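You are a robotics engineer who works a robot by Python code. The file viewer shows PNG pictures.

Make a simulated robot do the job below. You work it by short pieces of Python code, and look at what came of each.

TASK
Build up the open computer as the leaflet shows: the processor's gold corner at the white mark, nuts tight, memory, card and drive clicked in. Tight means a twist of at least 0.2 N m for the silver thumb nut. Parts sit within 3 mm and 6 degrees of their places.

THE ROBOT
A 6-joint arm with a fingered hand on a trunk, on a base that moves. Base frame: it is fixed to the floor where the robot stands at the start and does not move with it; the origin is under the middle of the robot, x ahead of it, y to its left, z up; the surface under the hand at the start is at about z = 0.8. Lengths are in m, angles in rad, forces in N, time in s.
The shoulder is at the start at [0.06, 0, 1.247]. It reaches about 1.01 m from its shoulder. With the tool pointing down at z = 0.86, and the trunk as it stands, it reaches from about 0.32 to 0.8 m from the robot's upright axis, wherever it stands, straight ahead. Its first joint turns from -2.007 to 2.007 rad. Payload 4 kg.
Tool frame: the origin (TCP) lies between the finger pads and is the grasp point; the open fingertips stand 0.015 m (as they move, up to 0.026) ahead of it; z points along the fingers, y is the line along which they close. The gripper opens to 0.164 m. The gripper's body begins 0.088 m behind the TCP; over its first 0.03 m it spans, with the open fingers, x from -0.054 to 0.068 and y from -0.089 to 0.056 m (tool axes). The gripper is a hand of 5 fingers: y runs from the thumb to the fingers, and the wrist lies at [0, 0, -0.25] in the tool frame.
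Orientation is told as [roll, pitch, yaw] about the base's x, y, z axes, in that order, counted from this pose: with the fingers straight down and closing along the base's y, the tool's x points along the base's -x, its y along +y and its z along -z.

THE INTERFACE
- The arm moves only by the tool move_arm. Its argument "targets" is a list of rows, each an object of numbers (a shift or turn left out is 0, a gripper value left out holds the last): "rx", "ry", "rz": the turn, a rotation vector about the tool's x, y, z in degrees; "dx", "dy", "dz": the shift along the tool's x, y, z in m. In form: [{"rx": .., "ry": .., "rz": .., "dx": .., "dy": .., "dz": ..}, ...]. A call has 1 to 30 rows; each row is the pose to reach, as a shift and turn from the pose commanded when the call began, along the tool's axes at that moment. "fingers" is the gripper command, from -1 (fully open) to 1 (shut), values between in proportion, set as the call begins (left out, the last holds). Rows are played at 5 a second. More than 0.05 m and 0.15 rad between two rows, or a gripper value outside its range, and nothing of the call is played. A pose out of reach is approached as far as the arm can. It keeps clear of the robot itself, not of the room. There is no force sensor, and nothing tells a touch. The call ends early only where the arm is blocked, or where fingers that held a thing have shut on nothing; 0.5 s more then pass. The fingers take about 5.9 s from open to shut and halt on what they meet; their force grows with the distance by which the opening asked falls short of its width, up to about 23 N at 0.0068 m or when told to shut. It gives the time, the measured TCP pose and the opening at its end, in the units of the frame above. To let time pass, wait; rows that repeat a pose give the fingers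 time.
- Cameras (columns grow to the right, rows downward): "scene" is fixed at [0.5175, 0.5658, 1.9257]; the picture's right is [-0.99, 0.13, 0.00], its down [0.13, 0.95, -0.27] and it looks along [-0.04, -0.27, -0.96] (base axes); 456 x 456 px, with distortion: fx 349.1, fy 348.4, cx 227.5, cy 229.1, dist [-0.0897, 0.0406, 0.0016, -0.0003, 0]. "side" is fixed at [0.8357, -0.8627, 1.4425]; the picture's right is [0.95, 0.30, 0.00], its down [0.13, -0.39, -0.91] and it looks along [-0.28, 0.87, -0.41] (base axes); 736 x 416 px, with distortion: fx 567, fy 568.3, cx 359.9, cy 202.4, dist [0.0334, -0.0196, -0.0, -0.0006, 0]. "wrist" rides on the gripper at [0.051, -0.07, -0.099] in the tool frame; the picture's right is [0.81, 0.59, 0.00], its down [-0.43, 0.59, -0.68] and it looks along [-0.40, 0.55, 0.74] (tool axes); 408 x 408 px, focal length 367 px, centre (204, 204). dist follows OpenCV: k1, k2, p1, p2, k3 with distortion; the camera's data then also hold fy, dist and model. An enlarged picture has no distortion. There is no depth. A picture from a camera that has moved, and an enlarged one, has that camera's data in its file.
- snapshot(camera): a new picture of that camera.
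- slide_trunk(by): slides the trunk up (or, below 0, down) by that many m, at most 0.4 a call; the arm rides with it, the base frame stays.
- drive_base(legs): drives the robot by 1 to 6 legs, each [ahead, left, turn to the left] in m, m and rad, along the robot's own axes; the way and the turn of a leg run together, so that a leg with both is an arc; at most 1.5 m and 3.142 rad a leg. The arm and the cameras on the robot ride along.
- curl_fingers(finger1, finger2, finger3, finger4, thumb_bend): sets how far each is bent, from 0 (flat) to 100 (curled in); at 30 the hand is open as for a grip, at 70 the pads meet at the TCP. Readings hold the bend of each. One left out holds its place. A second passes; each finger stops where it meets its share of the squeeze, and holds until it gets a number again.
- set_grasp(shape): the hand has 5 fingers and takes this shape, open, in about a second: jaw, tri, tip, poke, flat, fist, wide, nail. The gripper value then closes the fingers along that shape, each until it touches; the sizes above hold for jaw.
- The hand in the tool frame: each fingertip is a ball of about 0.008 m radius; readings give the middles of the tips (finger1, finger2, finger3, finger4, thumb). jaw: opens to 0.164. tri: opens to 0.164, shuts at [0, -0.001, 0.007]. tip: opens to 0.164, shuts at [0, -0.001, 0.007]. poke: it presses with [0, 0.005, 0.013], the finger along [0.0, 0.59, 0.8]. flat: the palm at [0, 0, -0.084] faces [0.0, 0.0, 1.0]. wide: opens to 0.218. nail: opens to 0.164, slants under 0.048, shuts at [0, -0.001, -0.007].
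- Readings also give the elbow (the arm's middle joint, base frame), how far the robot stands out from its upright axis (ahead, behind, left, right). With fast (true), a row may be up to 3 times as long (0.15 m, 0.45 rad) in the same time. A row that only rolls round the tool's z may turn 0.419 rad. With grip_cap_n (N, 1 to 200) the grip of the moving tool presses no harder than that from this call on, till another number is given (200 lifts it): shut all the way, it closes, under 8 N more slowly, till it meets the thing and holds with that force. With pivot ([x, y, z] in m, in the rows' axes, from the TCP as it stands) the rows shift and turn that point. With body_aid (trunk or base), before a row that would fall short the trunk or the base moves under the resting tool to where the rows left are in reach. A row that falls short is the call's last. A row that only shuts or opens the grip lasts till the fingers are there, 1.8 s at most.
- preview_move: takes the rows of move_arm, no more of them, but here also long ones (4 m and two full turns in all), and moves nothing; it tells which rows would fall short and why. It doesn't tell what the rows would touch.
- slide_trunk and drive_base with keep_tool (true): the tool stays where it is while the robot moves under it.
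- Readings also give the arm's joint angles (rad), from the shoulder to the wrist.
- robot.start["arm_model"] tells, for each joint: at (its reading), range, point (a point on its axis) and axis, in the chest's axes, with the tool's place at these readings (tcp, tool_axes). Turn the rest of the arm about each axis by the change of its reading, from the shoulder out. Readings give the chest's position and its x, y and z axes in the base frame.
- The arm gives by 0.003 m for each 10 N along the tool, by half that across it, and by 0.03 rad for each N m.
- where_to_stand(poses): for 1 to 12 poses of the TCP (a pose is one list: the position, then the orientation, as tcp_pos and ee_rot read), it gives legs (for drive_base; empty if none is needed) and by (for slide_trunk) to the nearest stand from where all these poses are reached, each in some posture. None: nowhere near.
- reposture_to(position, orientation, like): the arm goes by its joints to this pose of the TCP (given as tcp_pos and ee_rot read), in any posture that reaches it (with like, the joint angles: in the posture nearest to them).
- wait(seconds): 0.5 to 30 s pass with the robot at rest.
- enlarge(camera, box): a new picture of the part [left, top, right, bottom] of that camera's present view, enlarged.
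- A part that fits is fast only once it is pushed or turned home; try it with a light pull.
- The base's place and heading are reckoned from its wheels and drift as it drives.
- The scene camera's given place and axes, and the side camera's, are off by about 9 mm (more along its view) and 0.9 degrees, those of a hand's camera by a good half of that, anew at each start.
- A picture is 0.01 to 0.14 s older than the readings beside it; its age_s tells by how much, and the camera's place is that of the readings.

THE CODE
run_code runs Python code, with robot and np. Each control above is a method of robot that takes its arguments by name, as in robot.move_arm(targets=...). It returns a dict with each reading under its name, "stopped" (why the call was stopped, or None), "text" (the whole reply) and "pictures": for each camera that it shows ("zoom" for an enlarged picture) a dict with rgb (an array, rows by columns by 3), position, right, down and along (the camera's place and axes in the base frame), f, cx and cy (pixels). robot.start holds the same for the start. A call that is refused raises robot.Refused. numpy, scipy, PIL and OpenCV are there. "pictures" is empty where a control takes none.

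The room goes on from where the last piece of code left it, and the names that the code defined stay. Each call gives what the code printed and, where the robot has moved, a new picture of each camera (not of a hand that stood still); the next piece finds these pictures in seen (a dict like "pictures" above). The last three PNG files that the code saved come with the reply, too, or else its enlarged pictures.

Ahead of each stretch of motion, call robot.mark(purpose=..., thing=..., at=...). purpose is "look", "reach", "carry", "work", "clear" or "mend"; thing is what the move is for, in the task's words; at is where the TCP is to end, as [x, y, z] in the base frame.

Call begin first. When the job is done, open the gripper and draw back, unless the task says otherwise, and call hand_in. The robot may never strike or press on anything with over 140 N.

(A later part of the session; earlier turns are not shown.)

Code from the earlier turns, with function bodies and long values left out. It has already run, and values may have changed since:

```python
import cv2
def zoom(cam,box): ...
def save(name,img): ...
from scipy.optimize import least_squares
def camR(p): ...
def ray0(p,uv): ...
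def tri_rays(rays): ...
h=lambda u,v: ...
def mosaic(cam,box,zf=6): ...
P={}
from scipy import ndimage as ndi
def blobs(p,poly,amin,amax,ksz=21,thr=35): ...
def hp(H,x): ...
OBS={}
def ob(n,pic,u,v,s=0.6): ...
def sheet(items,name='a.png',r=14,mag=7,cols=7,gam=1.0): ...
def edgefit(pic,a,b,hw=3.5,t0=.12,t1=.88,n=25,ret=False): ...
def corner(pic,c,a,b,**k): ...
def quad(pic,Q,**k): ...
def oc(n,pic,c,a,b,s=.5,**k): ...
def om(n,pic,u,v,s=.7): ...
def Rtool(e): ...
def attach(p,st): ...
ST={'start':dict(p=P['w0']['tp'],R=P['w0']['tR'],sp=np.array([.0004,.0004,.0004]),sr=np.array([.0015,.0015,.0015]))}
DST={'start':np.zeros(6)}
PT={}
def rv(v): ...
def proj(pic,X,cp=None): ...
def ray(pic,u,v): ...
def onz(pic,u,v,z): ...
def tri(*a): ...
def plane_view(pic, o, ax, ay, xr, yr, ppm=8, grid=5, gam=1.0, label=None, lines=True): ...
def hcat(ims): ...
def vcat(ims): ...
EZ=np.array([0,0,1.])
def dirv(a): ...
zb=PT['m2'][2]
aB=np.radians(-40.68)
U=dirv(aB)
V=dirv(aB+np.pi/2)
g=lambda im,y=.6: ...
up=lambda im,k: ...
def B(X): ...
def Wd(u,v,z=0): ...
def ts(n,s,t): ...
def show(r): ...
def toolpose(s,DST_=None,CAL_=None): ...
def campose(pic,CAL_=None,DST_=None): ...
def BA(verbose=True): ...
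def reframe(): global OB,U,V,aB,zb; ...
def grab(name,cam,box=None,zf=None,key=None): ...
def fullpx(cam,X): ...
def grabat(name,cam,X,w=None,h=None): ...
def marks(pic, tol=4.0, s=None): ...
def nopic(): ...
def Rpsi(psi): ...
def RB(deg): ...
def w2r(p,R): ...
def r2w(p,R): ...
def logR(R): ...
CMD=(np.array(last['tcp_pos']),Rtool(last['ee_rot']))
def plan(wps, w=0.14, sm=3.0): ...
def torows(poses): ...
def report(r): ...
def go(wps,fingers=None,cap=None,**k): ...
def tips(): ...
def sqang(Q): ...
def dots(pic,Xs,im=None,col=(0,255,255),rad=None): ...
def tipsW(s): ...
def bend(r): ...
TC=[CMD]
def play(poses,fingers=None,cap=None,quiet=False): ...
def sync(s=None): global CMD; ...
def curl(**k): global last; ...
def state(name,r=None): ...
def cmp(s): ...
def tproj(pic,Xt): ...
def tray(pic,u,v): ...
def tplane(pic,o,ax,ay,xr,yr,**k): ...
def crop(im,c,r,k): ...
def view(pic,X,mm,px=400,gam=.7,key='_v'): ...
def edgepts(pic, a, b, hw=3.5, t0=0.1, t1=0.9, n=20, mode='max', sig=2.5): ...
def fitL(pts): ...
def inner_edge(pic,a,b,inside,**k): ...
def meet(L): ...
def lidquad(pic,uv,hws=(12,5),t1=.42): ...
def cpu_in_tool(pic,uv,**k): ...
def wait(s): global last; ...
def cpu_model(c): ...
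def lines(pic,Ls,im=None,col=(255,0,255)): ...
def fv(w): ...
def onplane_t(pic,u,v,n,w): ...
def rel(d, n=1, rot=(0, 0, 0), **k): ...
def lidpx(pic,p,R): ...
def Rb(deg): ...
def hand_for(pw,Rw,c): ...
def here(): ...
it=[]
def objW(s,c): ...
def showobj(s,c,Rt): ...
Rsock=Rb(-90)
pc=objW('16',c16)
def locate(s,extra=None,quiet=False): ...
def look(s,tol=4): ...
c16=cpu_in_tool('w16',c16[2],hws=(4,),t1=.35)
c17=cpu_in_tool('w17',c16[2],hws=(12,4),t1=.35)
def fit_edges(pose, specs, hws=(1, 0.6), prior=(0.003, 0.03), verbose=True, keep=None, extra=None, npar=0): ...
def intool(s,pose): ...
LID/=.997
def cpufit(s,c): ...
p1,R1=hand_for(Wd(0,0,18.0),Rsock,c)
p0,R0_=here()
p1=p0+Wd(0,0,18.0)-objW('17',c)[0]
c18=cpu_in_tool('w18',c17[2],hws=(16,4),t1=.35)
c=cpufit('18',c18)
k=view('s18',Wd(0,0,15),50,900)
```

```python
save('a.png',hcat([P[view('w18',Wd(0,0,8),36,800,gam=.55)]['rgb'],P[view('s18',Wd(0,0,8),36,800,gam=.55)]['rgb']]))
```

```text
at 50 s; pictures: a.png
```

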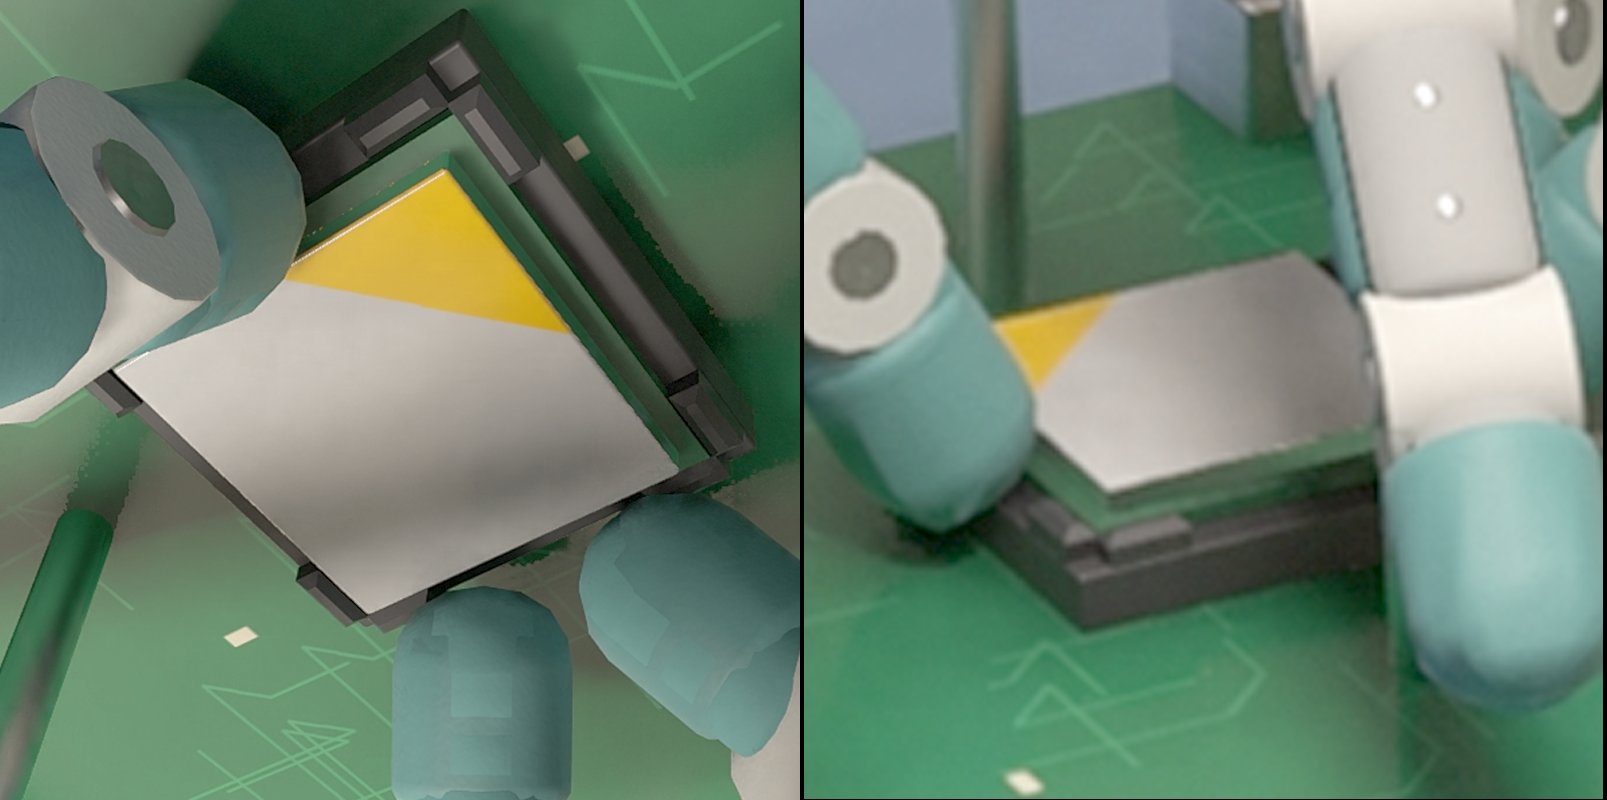

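```python
c=intool('18',(Wd(0,0,10),Rsock));c=cpufit('18',c);c=cpufit('18',c)
cool=(PT['ch1']+PT['ch2'])/2;d=PT['ch2']-PT['ch1'];ca=np.arctan2(d[1],d[0]);cx_=dirv(ca);cy_=dirv(ca+np.pi/2)
print(B(cool),np.degrees(ca),np.degrees(ca-aB))
save('a.png',vcat([plane_view('t0',cool,cx_,cy_,(-62,62),(-32,38),ppm=9,grid=5),hcat([plane_view('s0',cool-cy_*.026,cx_,EZ,(-40,40),(-45,10),ppm=8,grid=5,gam=.7),plane_view('s0',cool-cx_*.026,-cy_,EZ,(-35,35),(-45,10),ppm=8,grid=5,gam=.7)])]))
n=PT['nut1'];o,_=campose('s0');dv=n-o;dv[2]=0;dv/=np.linalg.norm(dv);rr=np.cross(dv,EZ)
save('b.png',hcat([plane_view('s0',n-dv*.0135,rr,EZ,(-18,18),(-22,12),ppm=14,grid=2,gam=.6),plane_view('t0',n,U,V,(-17,17),(-17,17),ppm=14,grid=2),plane_view('s0',PT['studB'],rr,EZ,(-8,8),(-26,8),ppm=14,grid=2)]))
```

```text
edge res mm [('w18', -0.01), ('w18', 0.07), ('w18', -0.01), ('w18', 0.07), ('s18', 0.1), ('s18', 0.16), ('s18', 0.16)]
18 object B [-0.28  0.35 10.94] rot about U,V,Z (deg) [ 0.29 -0.15 -0.42]
edge res mm [('w18', -0.06), ('w18', 0.09), ('w18', -0.04), ('w18', 0.1), ('s18', 0.27), ('s18', 0.17), ('s18', 0.23)]
18 object B [-0.22  0.59 10.87] rot about U,V,Z (deg) [-0.32  0.   -0.9 ]
[-264.793   203.4642   22.4661] 67.73708568871399 108.53955338606708
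at 50 s; pictures: a.png, b.png
```

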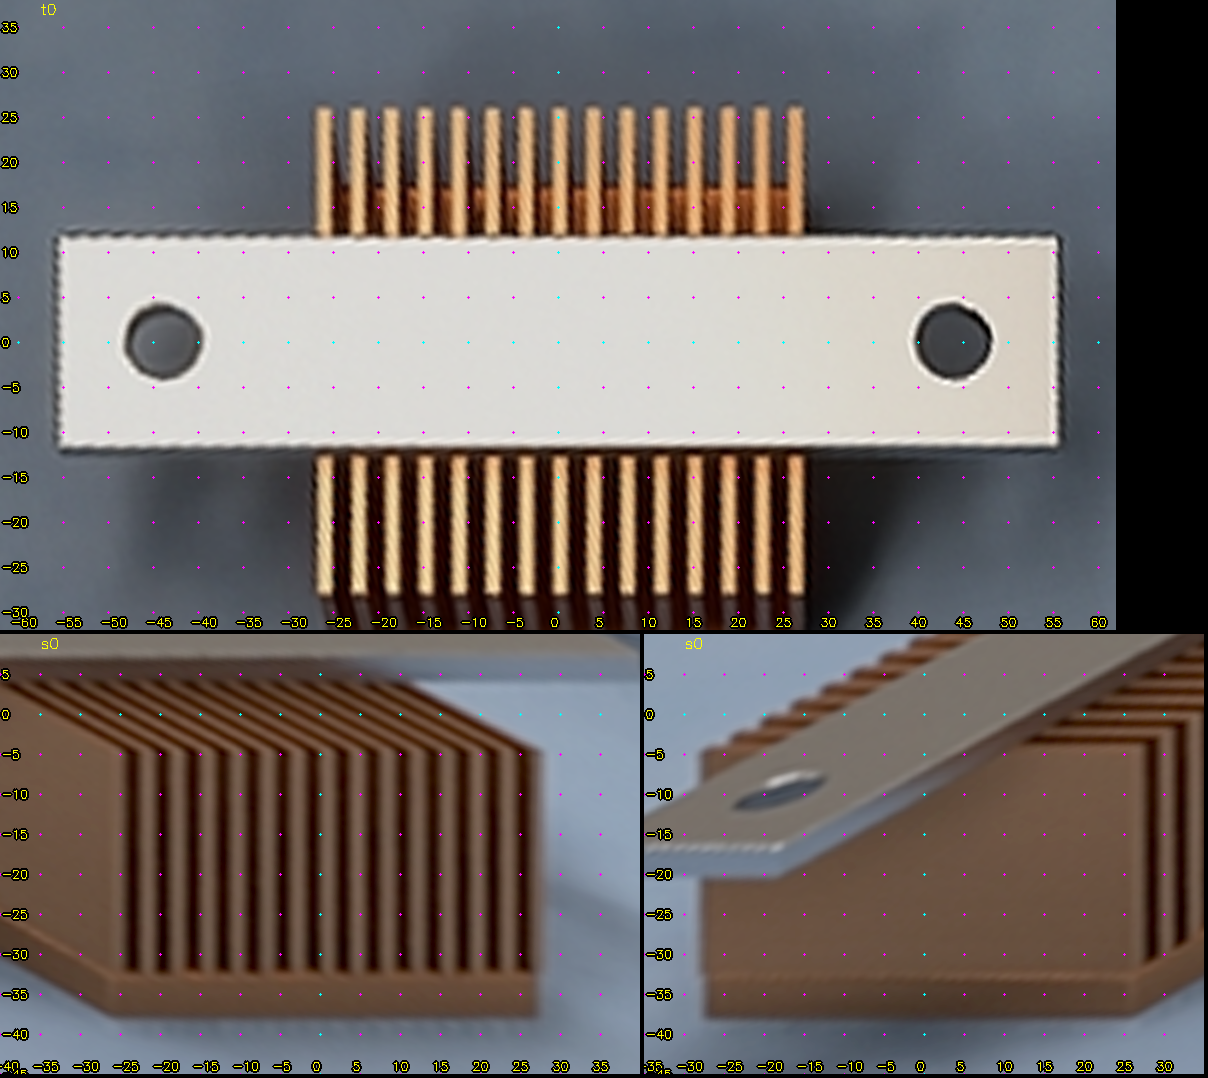

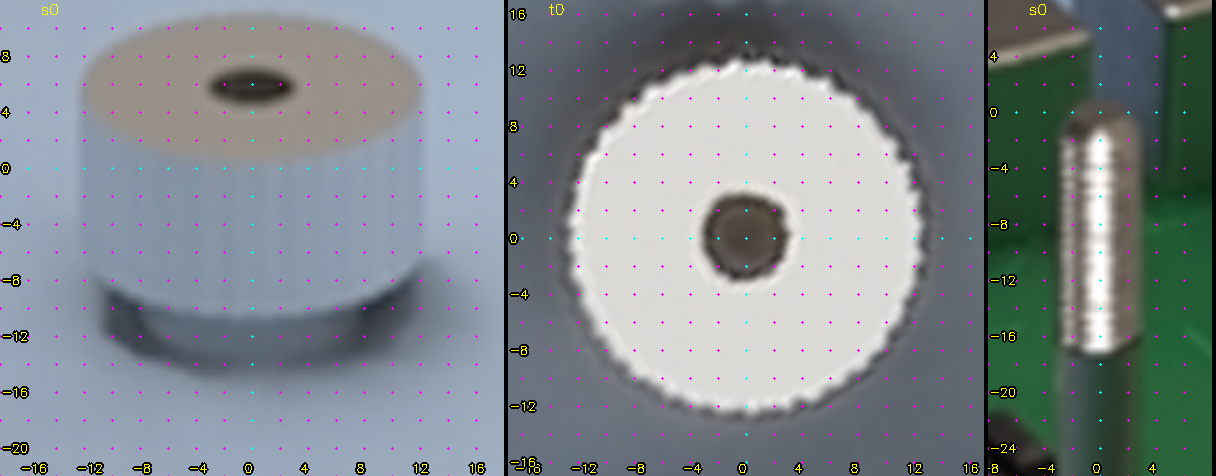

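```python
OFF=[.7,-2.0,.4]
def unsync():
    global CMD
    CMD=(TC[0][0]+(OFF[0]*U+OFF[1]*V+OFF[2]*EZ)/1000,TC[0][1])
unsync();p0,R0_=here()
robot.mark(purpose='clear',thing='processor',at=Wd(-15,25,108).tolist())
go([(p0+EZ*.065,RB(90),.03),(Wd(-15,25,108),RB(85),.035)],cap=200)
Rg=Rpsi(ca-np.pi/2);pg=cool+EZ*(-.016+.007)+Rg[:,1]*.0036
robot.mark(purpose='reach',thing='cooler',at=pg.tolist())
last=robot.set_grasp(shape='tri')
a=pg.copy();a[2]=zb+.10
go([(a,Rg,.035),(pg,Rg,.018)],fingers=fv(.078));tips()
state('19');grab('19','wrist');grabat('19','side',cool)
save('a.png',dots('w19',list(PT.values()),col=(255,0,255)))
```

```text
t 52.0 stop None | B [-15.   25.6 108.3] psi 85.21 | meas-cmd [0.  0.6 0.3] [-1.   0.1  3.7] | w 0.0994 bend [0.0, 65.0, 65.0, 0.0, 55.0] q6 -0.094 trunk 0.215
t 56.7 stop None | B [-261.   204.1   14.6] psi 18.52 | meas-cmd [ 0.4 -0.5  1.1] [ 0.4 -0.9 -0.4] | w 0.078 bend [0.0, 51.0, 51.0, 0.0, 51.0] q6 1.566 trunk 0.215
tips [[113.6, -37.4, -10.5], [27.7, 38.6, 6.8], [-28.2, 38.1, 7.1], [-111.1, -36.4, -9.1], [-0.6, -47.8, 6.9]]
at 57 s; pictures: scene, wrist, side, a.png
```

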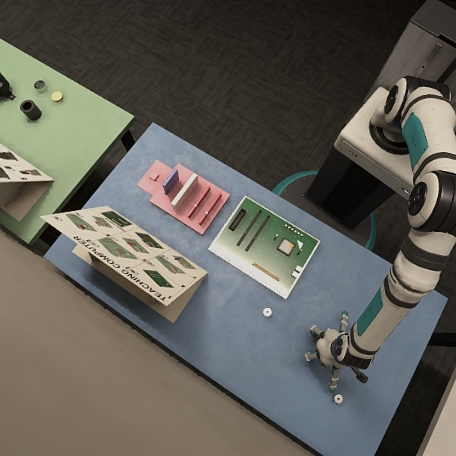

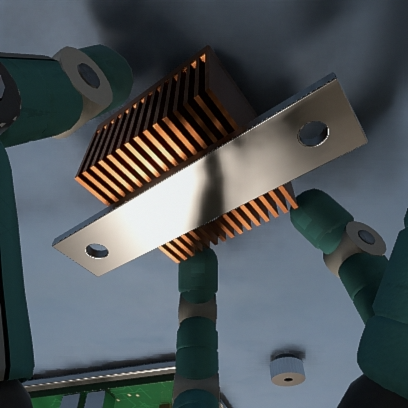

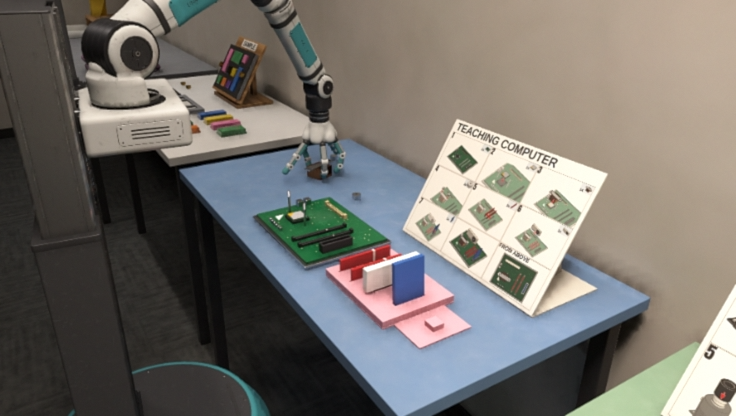

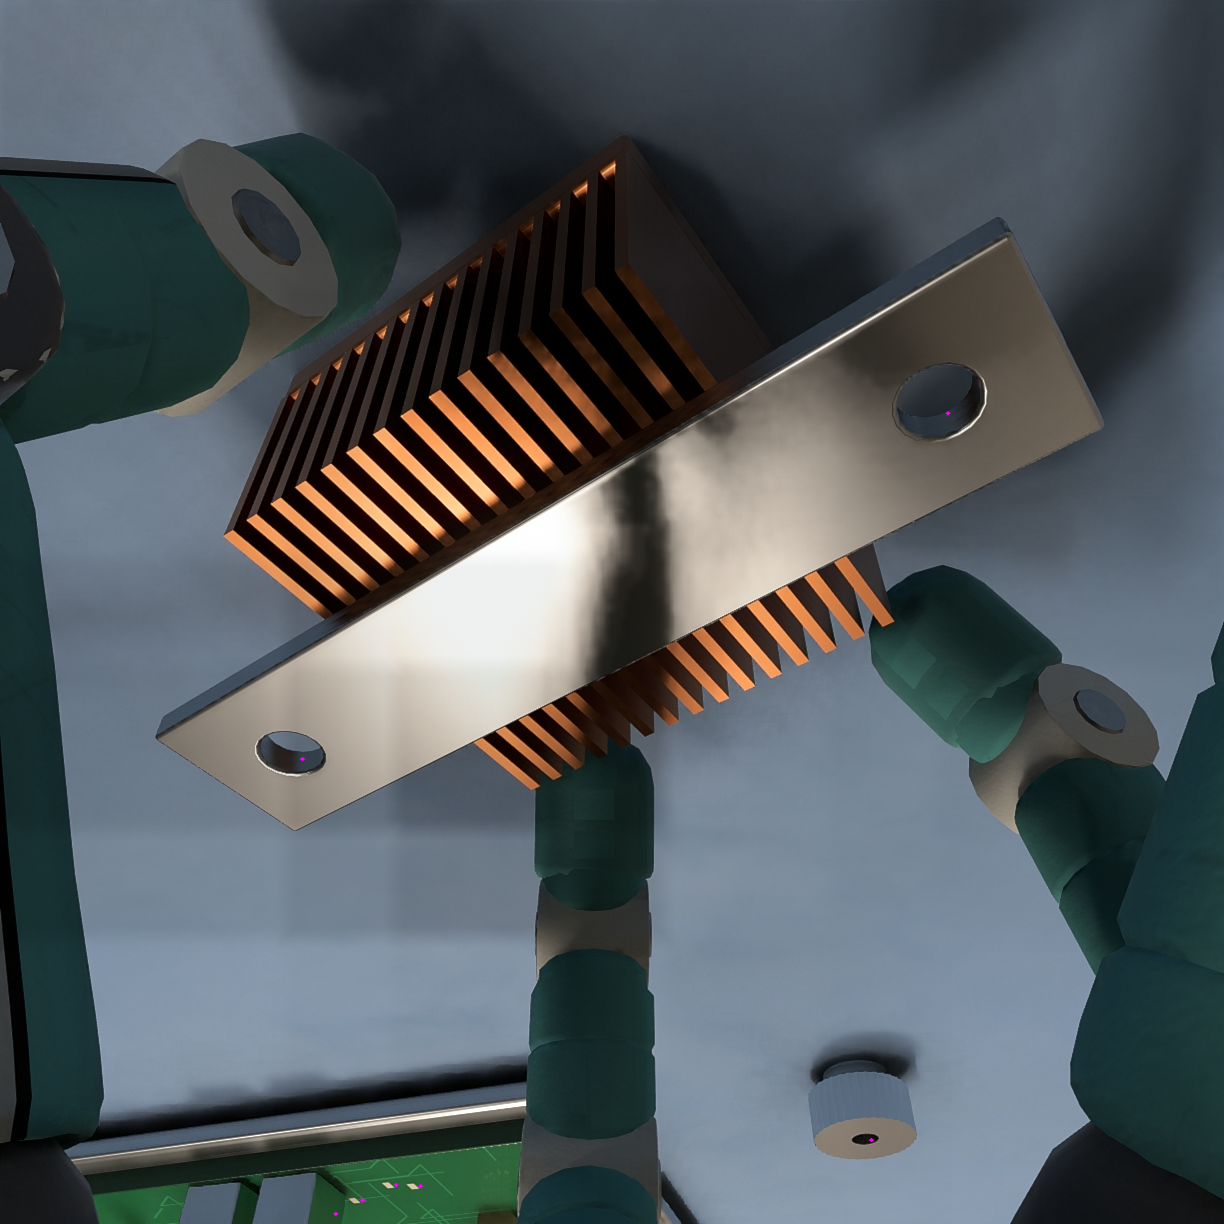

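```python
it=[];om('ch2','w19',939.5,401.8,1.0);om('ch1','w19',290.8,753.8,.8);om('nut1','w19',865.5,1139.3,.6)
marks('w19');BA(False);cmp('19')
cool=(PT['ch1']+PT['ch2'])/2;d=PT['ch2']-PT['ch1'];ca=np.arctan2(d[1],d[0]);Rcool=np.stack([dirv(ca),dirv(ca+np.pi/2),EZ],1)
CPX=np.array([(939.5,401.8),(290.8,753.8),(223.5,535.5),(531,790),(893,622),(628,263),(296,830),(1102,427)])
CM=np.array([(onz('w19',u,v,cool[2]-dz)-cool)@Rcool for (u,v),dz in zip(CPX,[0,0,.004,.004,.004,.004,.0003,.0003])]);print(CM*1000)
k19=intool('19',(cool,Rcool));print(k19[0]*1000)
play([CMD],fingers=1);tips()
state('20');grab('20','wrist')
def track(p0,p1,pts,r=22,s=50):
    A=cv2.cvtColor(P[p0]['rgb'],cv2.COLOR_RGB2GRAY);Bq=cv2.cvtColor(P[p1]['rgb'],cv2.COLOR_RGB2GRAY);out=[]
    for u,v in pts:
        x,y=int(u),int(v);m=cv2.matchTemplate(Bq[y-r-s:y+r+s,x-r-s:x+r+s],A[y-r:y+r,x-r:x+r],cv2.TM_CCOEFF_NORMED);j,i=np.unravel_index(m.argmax(),m.shape);out.append((u+i-s,v+j-s,m.max()))
    return np.array(out)
def pnp_tool(pic,M,uv,init):
    s=least_squares(lambda x:(tproj(pic,init[0]+x[:3]+M@(rv(x[3:])@init[1]).T)-uv).ravel(),np.zeros(6),x_scale=.001,loss='soft_l1')
    print(pic,'moved in tool',np.round(s.x[:3]*1000,2),np.round(np.degrees(s.x[3:]),2),'res',np.round(np.linalg.norm(s.fun.reshape(-1,2),axis=1),1));return init[0]+s.x[:3],rv(s.x[3:])@init[1]
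t20=track('w19','w20',CPX);k20=pnp_tool('w20',CM,t20[:,:2],k19);nopic()
```

```text
w19 3 marks; offset [-0.42 -2.09  7.73]
19 true B [-259.66  204.83   14.38] psi 18.59 tilt [0.3 1.6] | true-TC [ 2.05 -2.    1.22] [ 1.6 -0.2  1.3]
[[ 44.0042   0.0158   0.    ]
 [-44.0078  -0.0153   0.    ]
 [-27.0358  27.0312  -4.    ]
 [-27.1483 -27.0689  -4.    ]
 [ 26.7844 -27.1724  -4.    ]
 [ 26.9277  26.905   -4.    ]
 [-55.5791 -11.7571  -0.3   ]
 [ 55.5533 -11.9074  -0.3   ]]
[ 0.4632 -5.4085 -8.044 ]
t 59.2 stop None | B [-259.4  204.7   12.1] psi 18.50 | meas-cmd [ 1.7 -0.2 -1.5] [ 0.4 -1.  -0.4] | w 0.0552 bend [23.0, 58.0, 58.0, 24.0, 56.0] q6 1.567 trunk 0.215
tips [[94.0, -30.4, 4.7], [16.8, 28.3, 6.7], [-16.2, 28.3, 5.9], [-93.6, -30.5, 4.2], [0.1, -35.5, 6.1]]
w20 moved in tool [-0.42  0.95 -0.52] [-0.33 -0.03 -0.02] res [16.2  0.7  0.6  3.4  1.3  0.9  0.3  0.1]
at 59 s; pictures: scene, wrist, side, n.png
```

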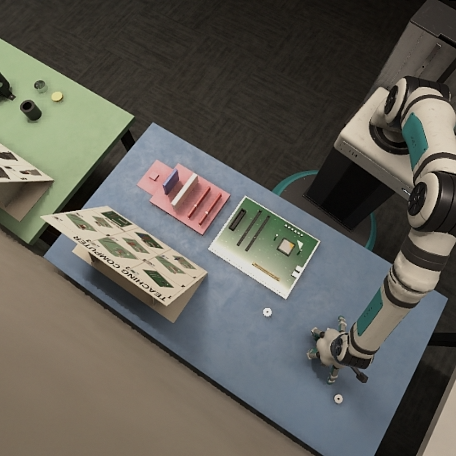

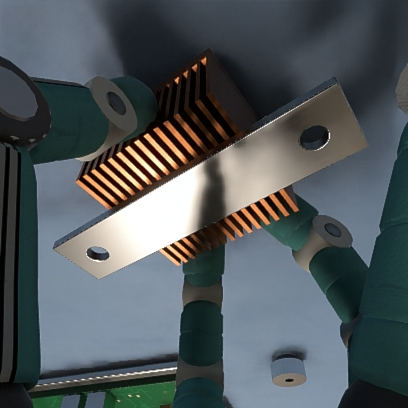

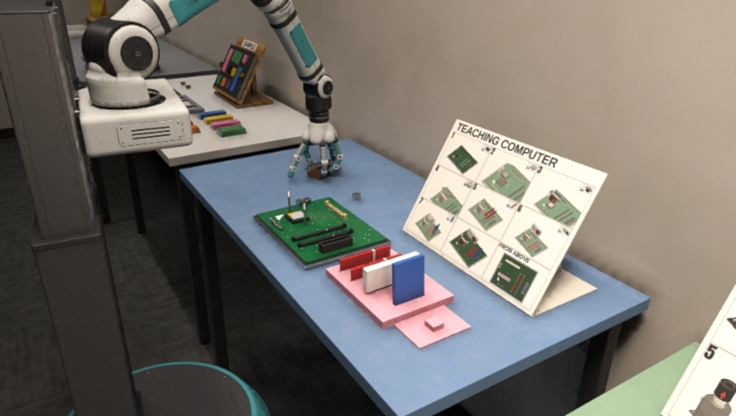

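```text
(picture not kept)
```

```python
Rk=Rb(180)
robot.mark(purpose='carry',thing='cooler',at=hand_for(Wd(0,0,48.9),Rk,k20)[0].tolist())
p0,R0_=here();p1,R1=hand_for(Wd(0,0,73),Rk,k20);print(B(p1),np.degrees(np.arctan2(R1[:,1]@V,R1[:,1]@U)))
a=p0.copy();a[2]=zb+.085
go([(a,R0_,.025),(p1+EZ*.042,R1,.035),(p1,R1,.016)]);tips()
look('21');grabat('21','side',Wd(0,0,50))
t21=track('w20','w21',t20[:,:2]);k21=pnp_tool('w21',CM,t21[:,:2],k20);showobj('21',k21,Rk)
pk=objW('21',k21)
save('a.png',dots('w21',[PT['studA'],PT['studB']],dots('w21',pk[0]+CM@pk[1].T),col=(255,0,255))[100:950])
```

```text
[ 0.0378  4.4179 64.4161] 89.92427067439408
t 63.9 stop None | B [-0.8  5.7 63.2] psi 89.78 | meas-cmd [-0.8  1.3 -1.2] [-0.9 -0.9 -2.6] | w 0.0552 bend [27.0, 59.0, 59.0, 27.0, 55.0] q6 -0.229 trunk 0.215
tips [[89.7, -28.6, 4.1], [18.2, 25.8, 6.3], [-17.7, 26.5, 5.2], [-89.2, -28.8, 5.7], [-0.3, -36.2, 6.2]]
w21 9 marks; offset [-1.17 -2.56  7.11]
w21 9 marks; offset [-0.    0.    7.29]
n 9 rms 0.2 sd [0.04 0.07 0.14 0.72 0.78 0.31]
21 true B [-0.93  6.62 64.28] psi 89.91 tilt [-1.2 -4.2] | true-TC [-0.3   0.19  0.27] [ 0.9 -0.7 -0.2]
w21 moved in tool [-0.21 -1.22  0.25] [0.14 0.21 0.32] res [71.7  1.5  0.9 14.7  3.2  4.2  4.8  0.7]
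21 object B [-0.77  0.98 72.61] rot about U,V,Z (deg) [-0.09  0.17 -0.33]
at 64 s; pictures: scene, wrist, side, a.png
```

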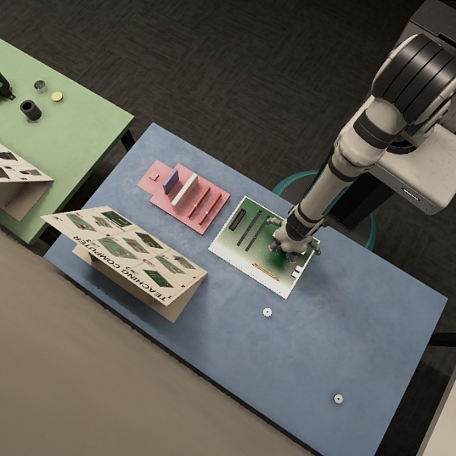

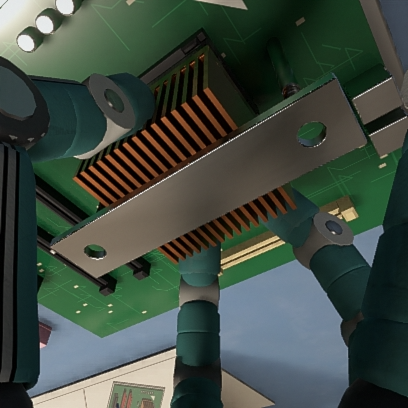

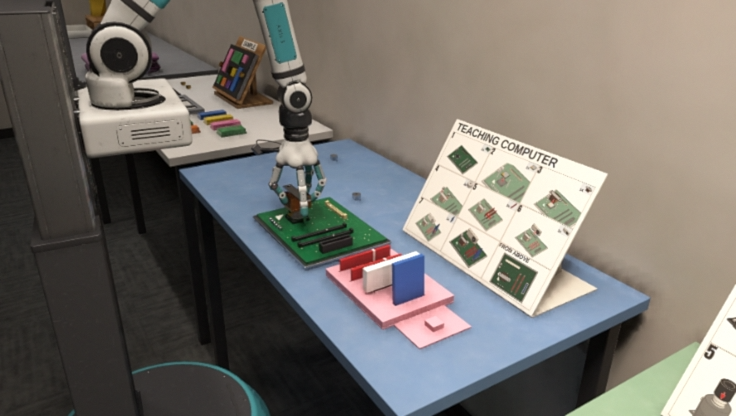

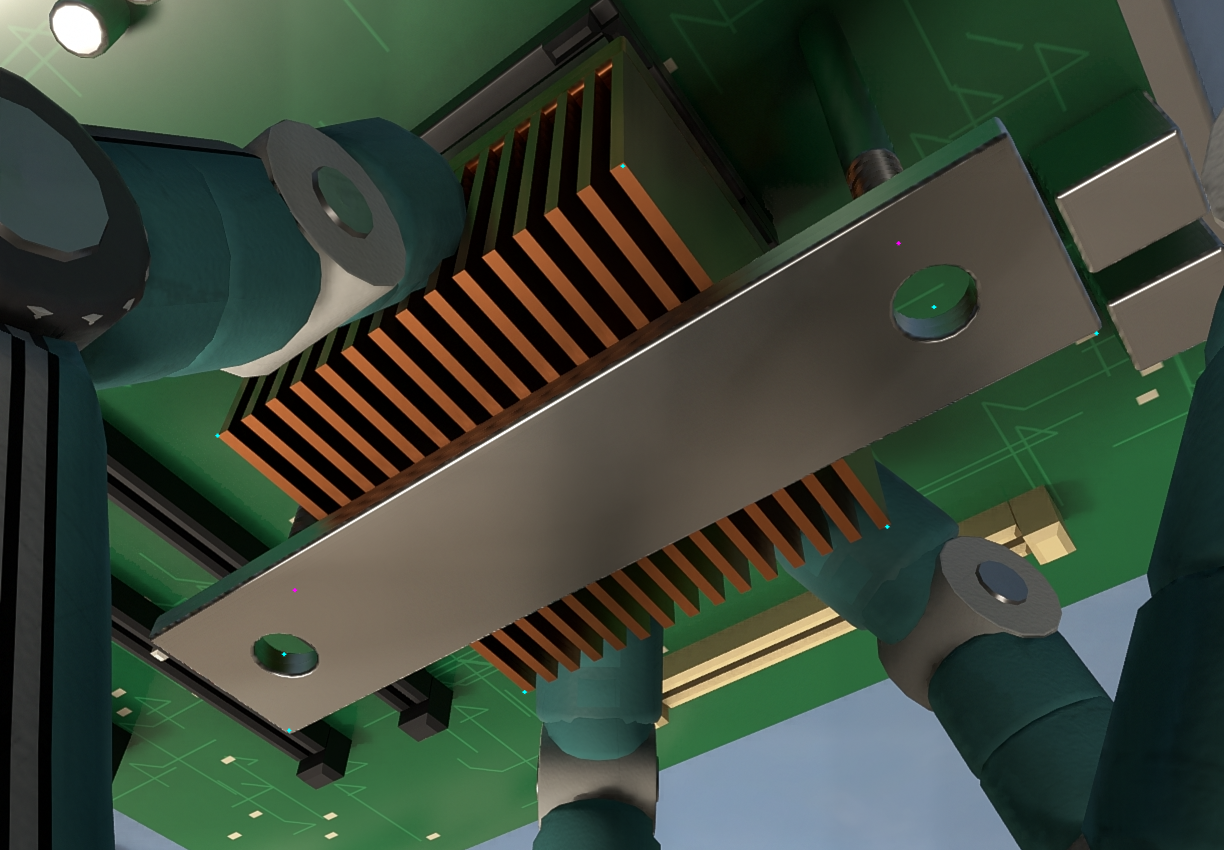

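```python
uv21=np.array([(934.3,403.3),(285,755.5),(218,535),(526,792),(887,626),(622,265),(291,832),(1100,429)])
k21=pnp_tool('w21',CM,uv21,k21);showobj('21',k21,Rk)
p1,R1=hand_for(Wd(-.3,.4,63),Rk,k21)
go([(p1+EZ*.005,R1,.004),(p1,R1,.004)],sm=2)
look('22');t22=track('w21','w22',uv21,s=25);k22=pnp_tool('w22',CM,t22[:,:2],k21);showobj('22',k22,Rk);nopic()
```

```text
w21 moved in tool [ 0.19 -0.14 -0.11] [-0.17 -0.1  -0.25] res [0.5 0.5 0.8 0.7 2.2 1.5 0.4 2.2]
21 object B [-0.96  0.84 72.73] rot about U,V,Z (deg) [ 0.09  0.07 -0.08]
t 65.4 stop None | B [-0.9  5.2 55.1] psi 89.78 | meas-cmd [-0.6 -1.   0.6] [-0.3  1.  -3.8] | w 0.0554 bend [27.0, 59.0, 59.0, 27.0, 55.0] q6 -0.232 trunk 0.215
w22 8 marks; offset [-0.41 -0.31  7.07]
w22 8 marks; offset [-0.    0.    7.08]
n 8 rms 0.12 sd [0.04 0.07 0.18 1.01 1.01 0.38]
22 true B [-0.38  4.91 55.12] psi 89.92 tilt [-1.1 -4.7] | true-TC [-0.38 -1.06  0.84] [ 1.8  0.5 -1.4]
w22 moved in tool [ 0.66 -0.61 -0.54] [ 0.34 -0.11 -0.3 ] res [2.3 0.5 2.5 2.4 6.9 6.2 0.4 1.6]
22 object B [-1.06 -1.47 64.11] rot about U,V,Z (deg) [-0.29 -0.04  0.23]
at 65 s; pictures: scene, wrist, side, n.png
```

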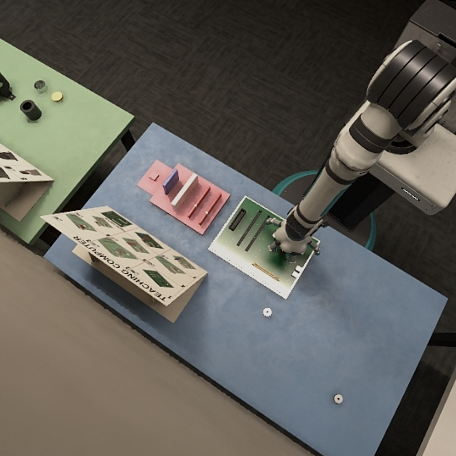

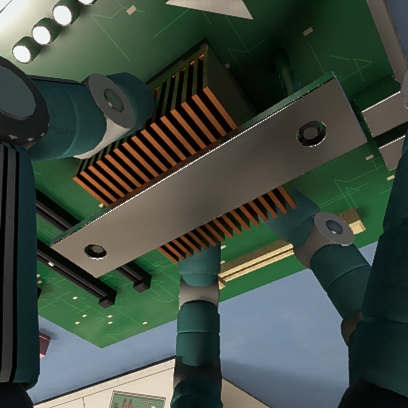

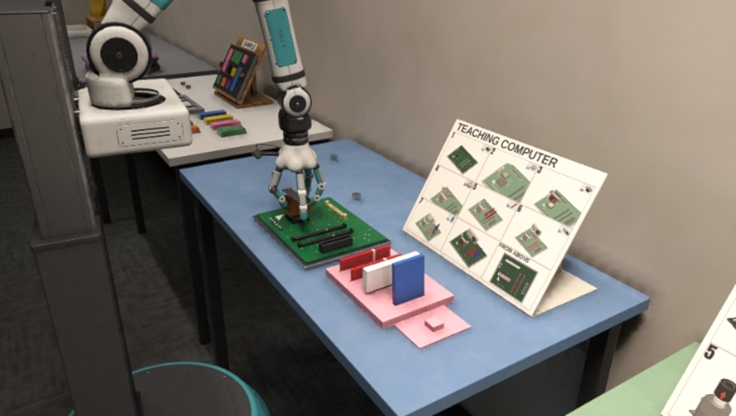

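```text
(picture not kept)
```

```python
p1,R1=hand_for(Wd(-.1,-.4,48.3),Rk,k21)
go([(p1,R1,.005)],sm=2);tips()
look('23');grabat('23','side',Wd(0,0,30));showobj('23',k21,Rk);pk=objW('23',k21)
save('a.png',hcat([dots('w23',[PT['studA'],PT['studB']],dots('w23',pk[0]+CM@pk[1].T),col=(255,0,255))[180:880,130:1130],dots(view('s23',Wd(0,0,30),60,700),pk[0]+CM@pk[1].T)]))
```

```text
t 66.5 stop None | B [ 0.4  5.4 41.3] psi 89.78 | meas-cmd [0.5 0.  1.5] [-0.3  1.  -3.8] | w 0.0552 bend [27.0, 58.0, 58.0, 27.0, 55.0] q6 -0.234 trunk 0.215
tips [[89.7, -28.6, 4.1], [18.4, 26.1, 5.7], [-18.5, 27.0, 5.8], [-89.2, -28.8, 5.7], [-0.3, -36.2, 6.2]]
w23 12 marks; offset [0.61 0.53 6.99]
w23 12 marks; offset [0.01 0.   6.96]
n 12 rms 0.38 sd [0.03 0.07 0.09 0.74 0.55 0.34]
23 true B [ 0.25  4.76 41.06] psi 89.91 tilt [-1.1 -5.4] | true-TC [-0.06 -1.64  2.05] [ 2.2  1.6 -2.9]
23 object B [ 0.22 -1.02 49.51] rot about U,V,Z (deg) [ 0.02  0.07 -0.09]
at 67 s; pictures: scene, wrist, side, a.png
```

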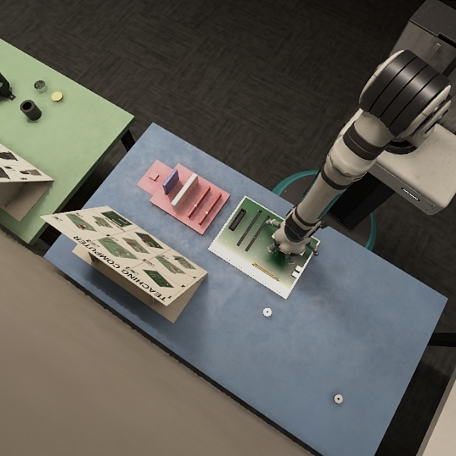

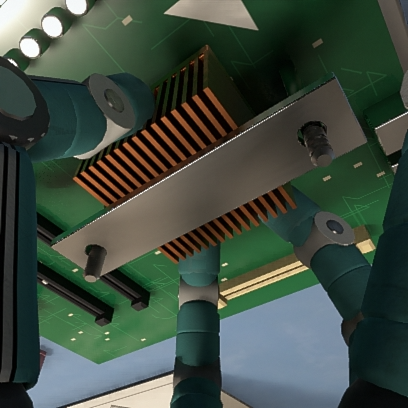

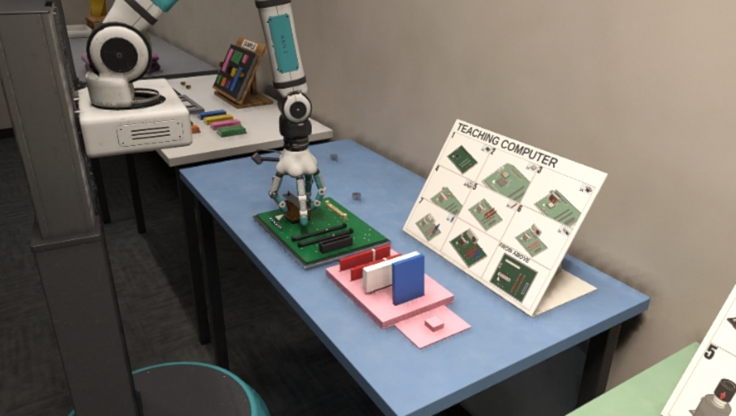

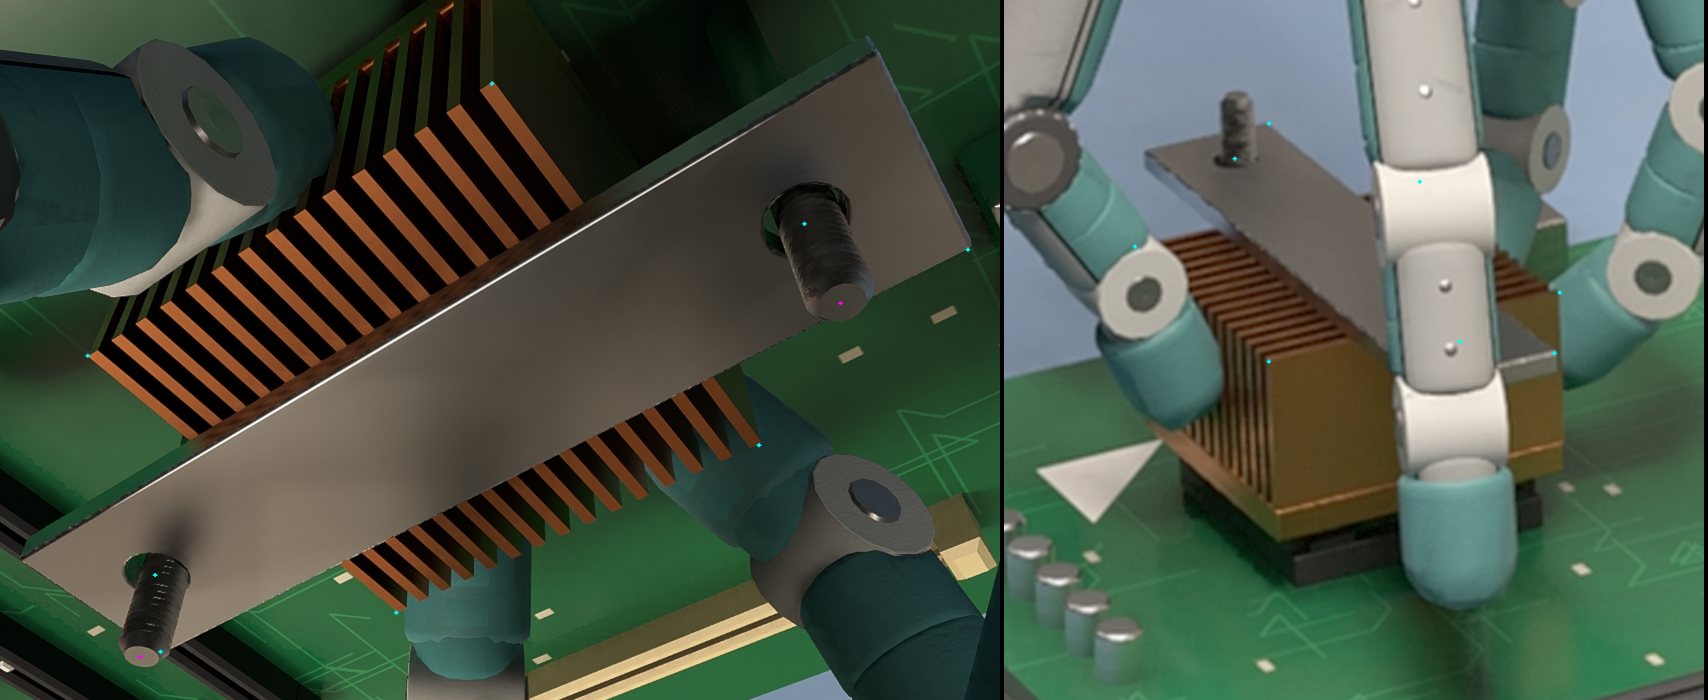

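```python
OFF=[.4,-1.5,.5];unsync();p0,R0_=here()
robot.mark(purpose='clear',thing='cooler',at=Wd(0,10,90).tolist())
last=robot.set_grasp(shape='jaw');report(last)
n1=PT['nut1'];Rg=RB(170);pg=n1+EZ*.0024
robot.mark(purpose='reach',thing='silver thumb nut',at=pg.tolist())
go([(Wd(-3,15,92),RB(100),.022),(n1+EZ*.075,Rg,.03),(pg+EZ*.022,Rg,.014)],fingers=fv(.042));tips()
state('24');grab('24','wrist');grabat('24','side',n1);grab('24','side',[270,175,392,244],key='s24b');P['t24b']=mosaic('scene',[250,208,326,284]);P['t24b']['st']='24'
save('a.png',hcat([dots('w24',[n1],dots('w24',tipsW('24'),rad=.008),col=(255,0,255))[100:900,200:1000],vcat([P[view('s24b',Wd(0,0,30),70,400)]['rgb'],plane_view('t24b',Wd(0,0,49.3),U,V,(-60,60),(-35,35),ppm=5,grid=11)])]))
```

```text
t 67.4 stop None | B [ 0.6  4.  38.9] psi 89.78 | meas-cmd [-0.1 -0.9 -0.6] [ 1.6  1.5 -5.2] | w 0.1541 bend [30.0, 32.0, 32.0, 30.0, 33.0] q6 -0.234 trunk 0.215
t 71.5 stop None | B [-58.9 211.3  23.6] psi 169.70 | meas-cmd [-1.   1.3 -1.1] [ 1.4  1.8 -5.2] | w 0.0415 bend [60.0, 60.0, 60.0, 60.0, 60.0] q6 -1.442 trunk 0.215
tips [[27.5, -8.8, 6.1], [16.8, 23.2, 5.6], [-17.3, 22.8, 7.4], [-27.0, -9.1, 7.1], [-0.2, -28.7, 7.4]]
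at 72 s; pictures: scene, wrist, side, a.png
```

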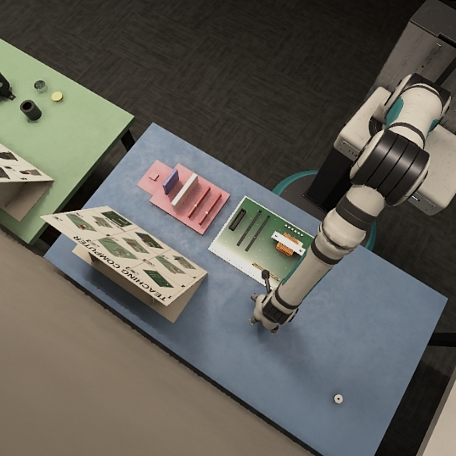

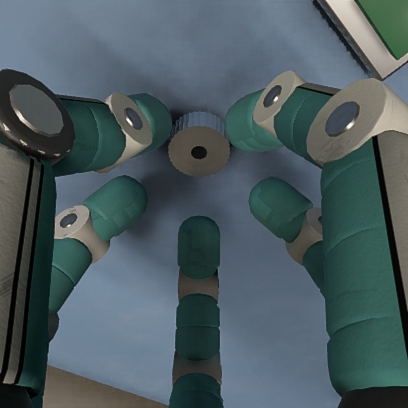

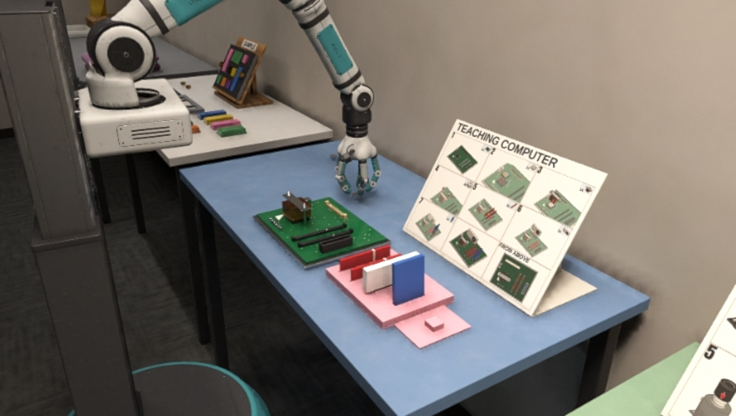

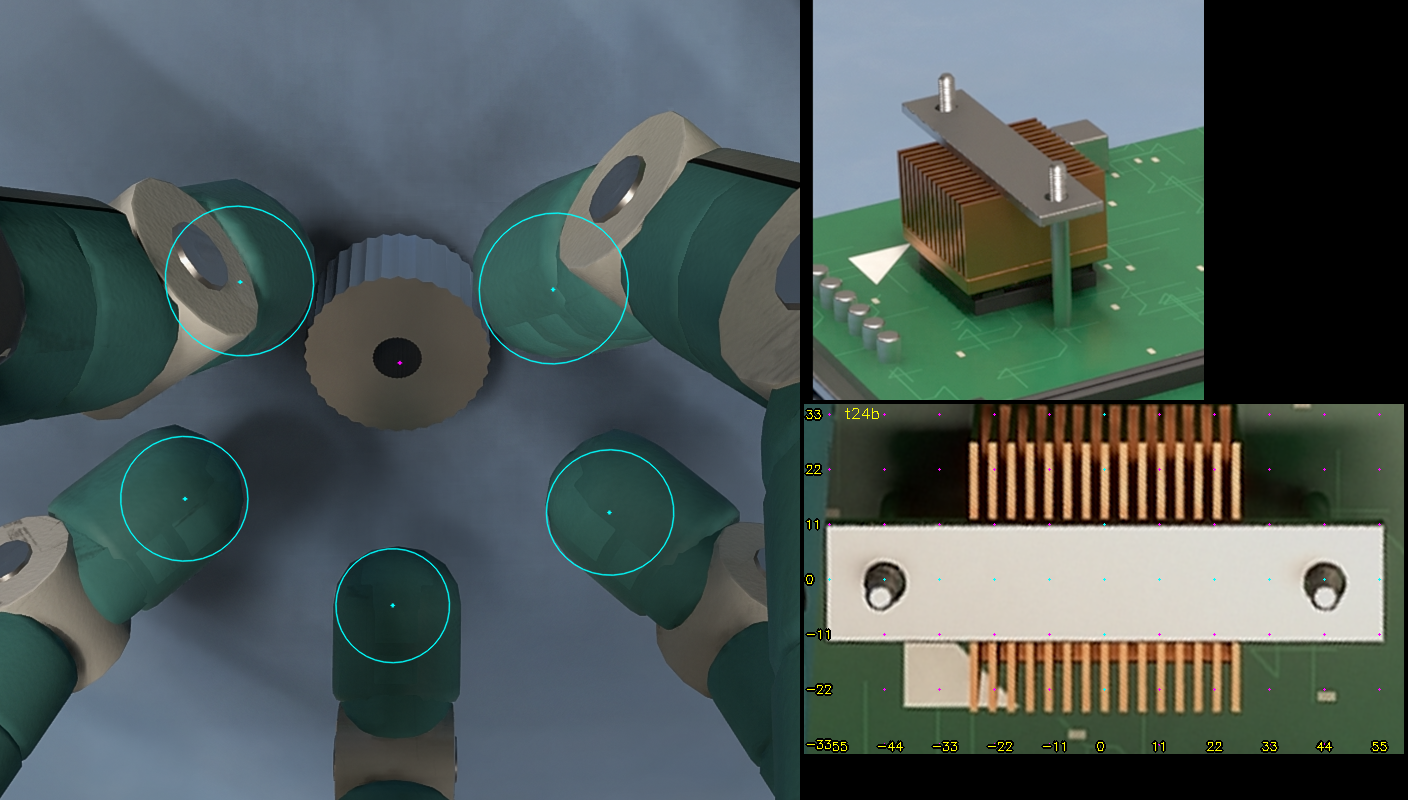

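```python
def circ_pts(pic,pf,c,n,rad,hw,angs,mode='max'):
    # pf projects points; edge points along the radii of a circle
    a=np.cross(n,[.809,.588,0]);a/=np.linalg.norm(a);b=np.cross(n,a);im=P[pic]['rgb'];s=np.linspace(-hw,hw,61);out=[]
    for t in angs:
        uv=pf(c+(rad+s[:,None])*(np.cos(t)*a+np.sin(t)*b));xy=(uv-.5).astype(np.float32)[None]
        prof=cv2.remap(im,xy[...,0],xy[...,1],cv2.INTER_LINEAR)[0].astype(float);step=np.linalg.norm(uv[1]-uv[0])
        gg=np.linalg.norm(ndi.gaussian_filter1d(prof,max(.8,.8/step),axis=0,order=1,mode='nearest'),axis=1)/step
        pk=[i for i in range(1,60) if gg[i]>=gg[i-1] and gg[i]>gg[i+1] and gg[i]>max(.4*gg.max(),2.5)]
        if pk: out.append(uv[{'max':max(pk,key=lambda j:gg[j]),'first':pk[0],'last':pk[-1]}[mode]])
    return np.array(out)
RN=[.01235,.0032]
def nut_in_tool(pic,c,hws=(.0025,.001),fixz=None,quiet=False):
    c=np.array(c,float);n=np.array([0,0,-1.]);an=np.linspace(0,2*np.pi,90,endpoint=False)
    for hw in hws:
        E=[circ_pts(pic,lambda X:tproj(pic,X),c,n,RN[0],hw,an,'first'),circ_pts(pic,lambda X:tproj(pic,X),c,n,RN[1],hw,an[::3],'last')]
        o=tray(pic,0,0)[0];Ds=[np.array([tray(pic,*x)[1] for x in e]) for e in E]
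        def rad(x):
            nn=np.array([x[3],x[4],-1]);nn/=np.linalg.norm(nn);return [np.linalg.norm(o+D*(((x[:3]-o)@nn)/(D@nn))[:,None]-x[:3],axis=1) for D in Ds]
        s=least_squares(lambda x:np.concatenate([(r-r0)/.0001 for r,r0 in zip(rad(x),RN)]+[x[3:]/.1]),np.r_[c,n[:2]],x_scale=.001,loss='cauchy')
        c=s.x[:3];n=np.array([s.x[3],s.x[4],-1]);n/=np.linalg.norm(n)
    if not quiet: print(pic,'nut top in tool',np.round(c*1000,2),'lean deg',np.round(np.degrees(n[:2]),2),'r',[round(float(np.median(r))*1000,2) for r in rad(s.x)],'inl',(np.abs(s.fun)<3).mean().round(2))
    return c,n
c,n=nut_in_tool('w24',intool('24',(n1,np.eye(3)))[0]);print(intool('24',(n1,np.eye(3)))[0]*1000)
go([(pg,Rg,.008)],sm=2)
state('25');grab('25','wrist',[132,100,268,236]);c,n=nut_in_tool('w25',onplane_t('w25',*(tproj('w25',np.array([0,0,.002]))),EZ,.002))
save('a.png',P['w25']['rgb'])
```

```text
w24 nut top in tool [ 0.82 -1.38 24.39] lean deg [-0.19  0.43] r [12.32, 3.28] inl 0.97
[ 1.1367 -1.2053 23.2832]
t 72.8 stop None | B [-59.6 210.1   2.6] psi 169.70 | meas-cmd [-1.6  0.1 -0.1] [ 1.4  1.8 -5.2] | w 0.0415 bend [60.0, 60.0, 60.0, 60.0, 60.0] q6 -1.442 trunk 0.215
w25 nut top in tool [ 0.53 -0.68  2.52] lean deg [-0.07  0.41] r [12.33, 3.27] inl 0.98
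at 73 s; pictures: scene, wrist, side, a.png
```

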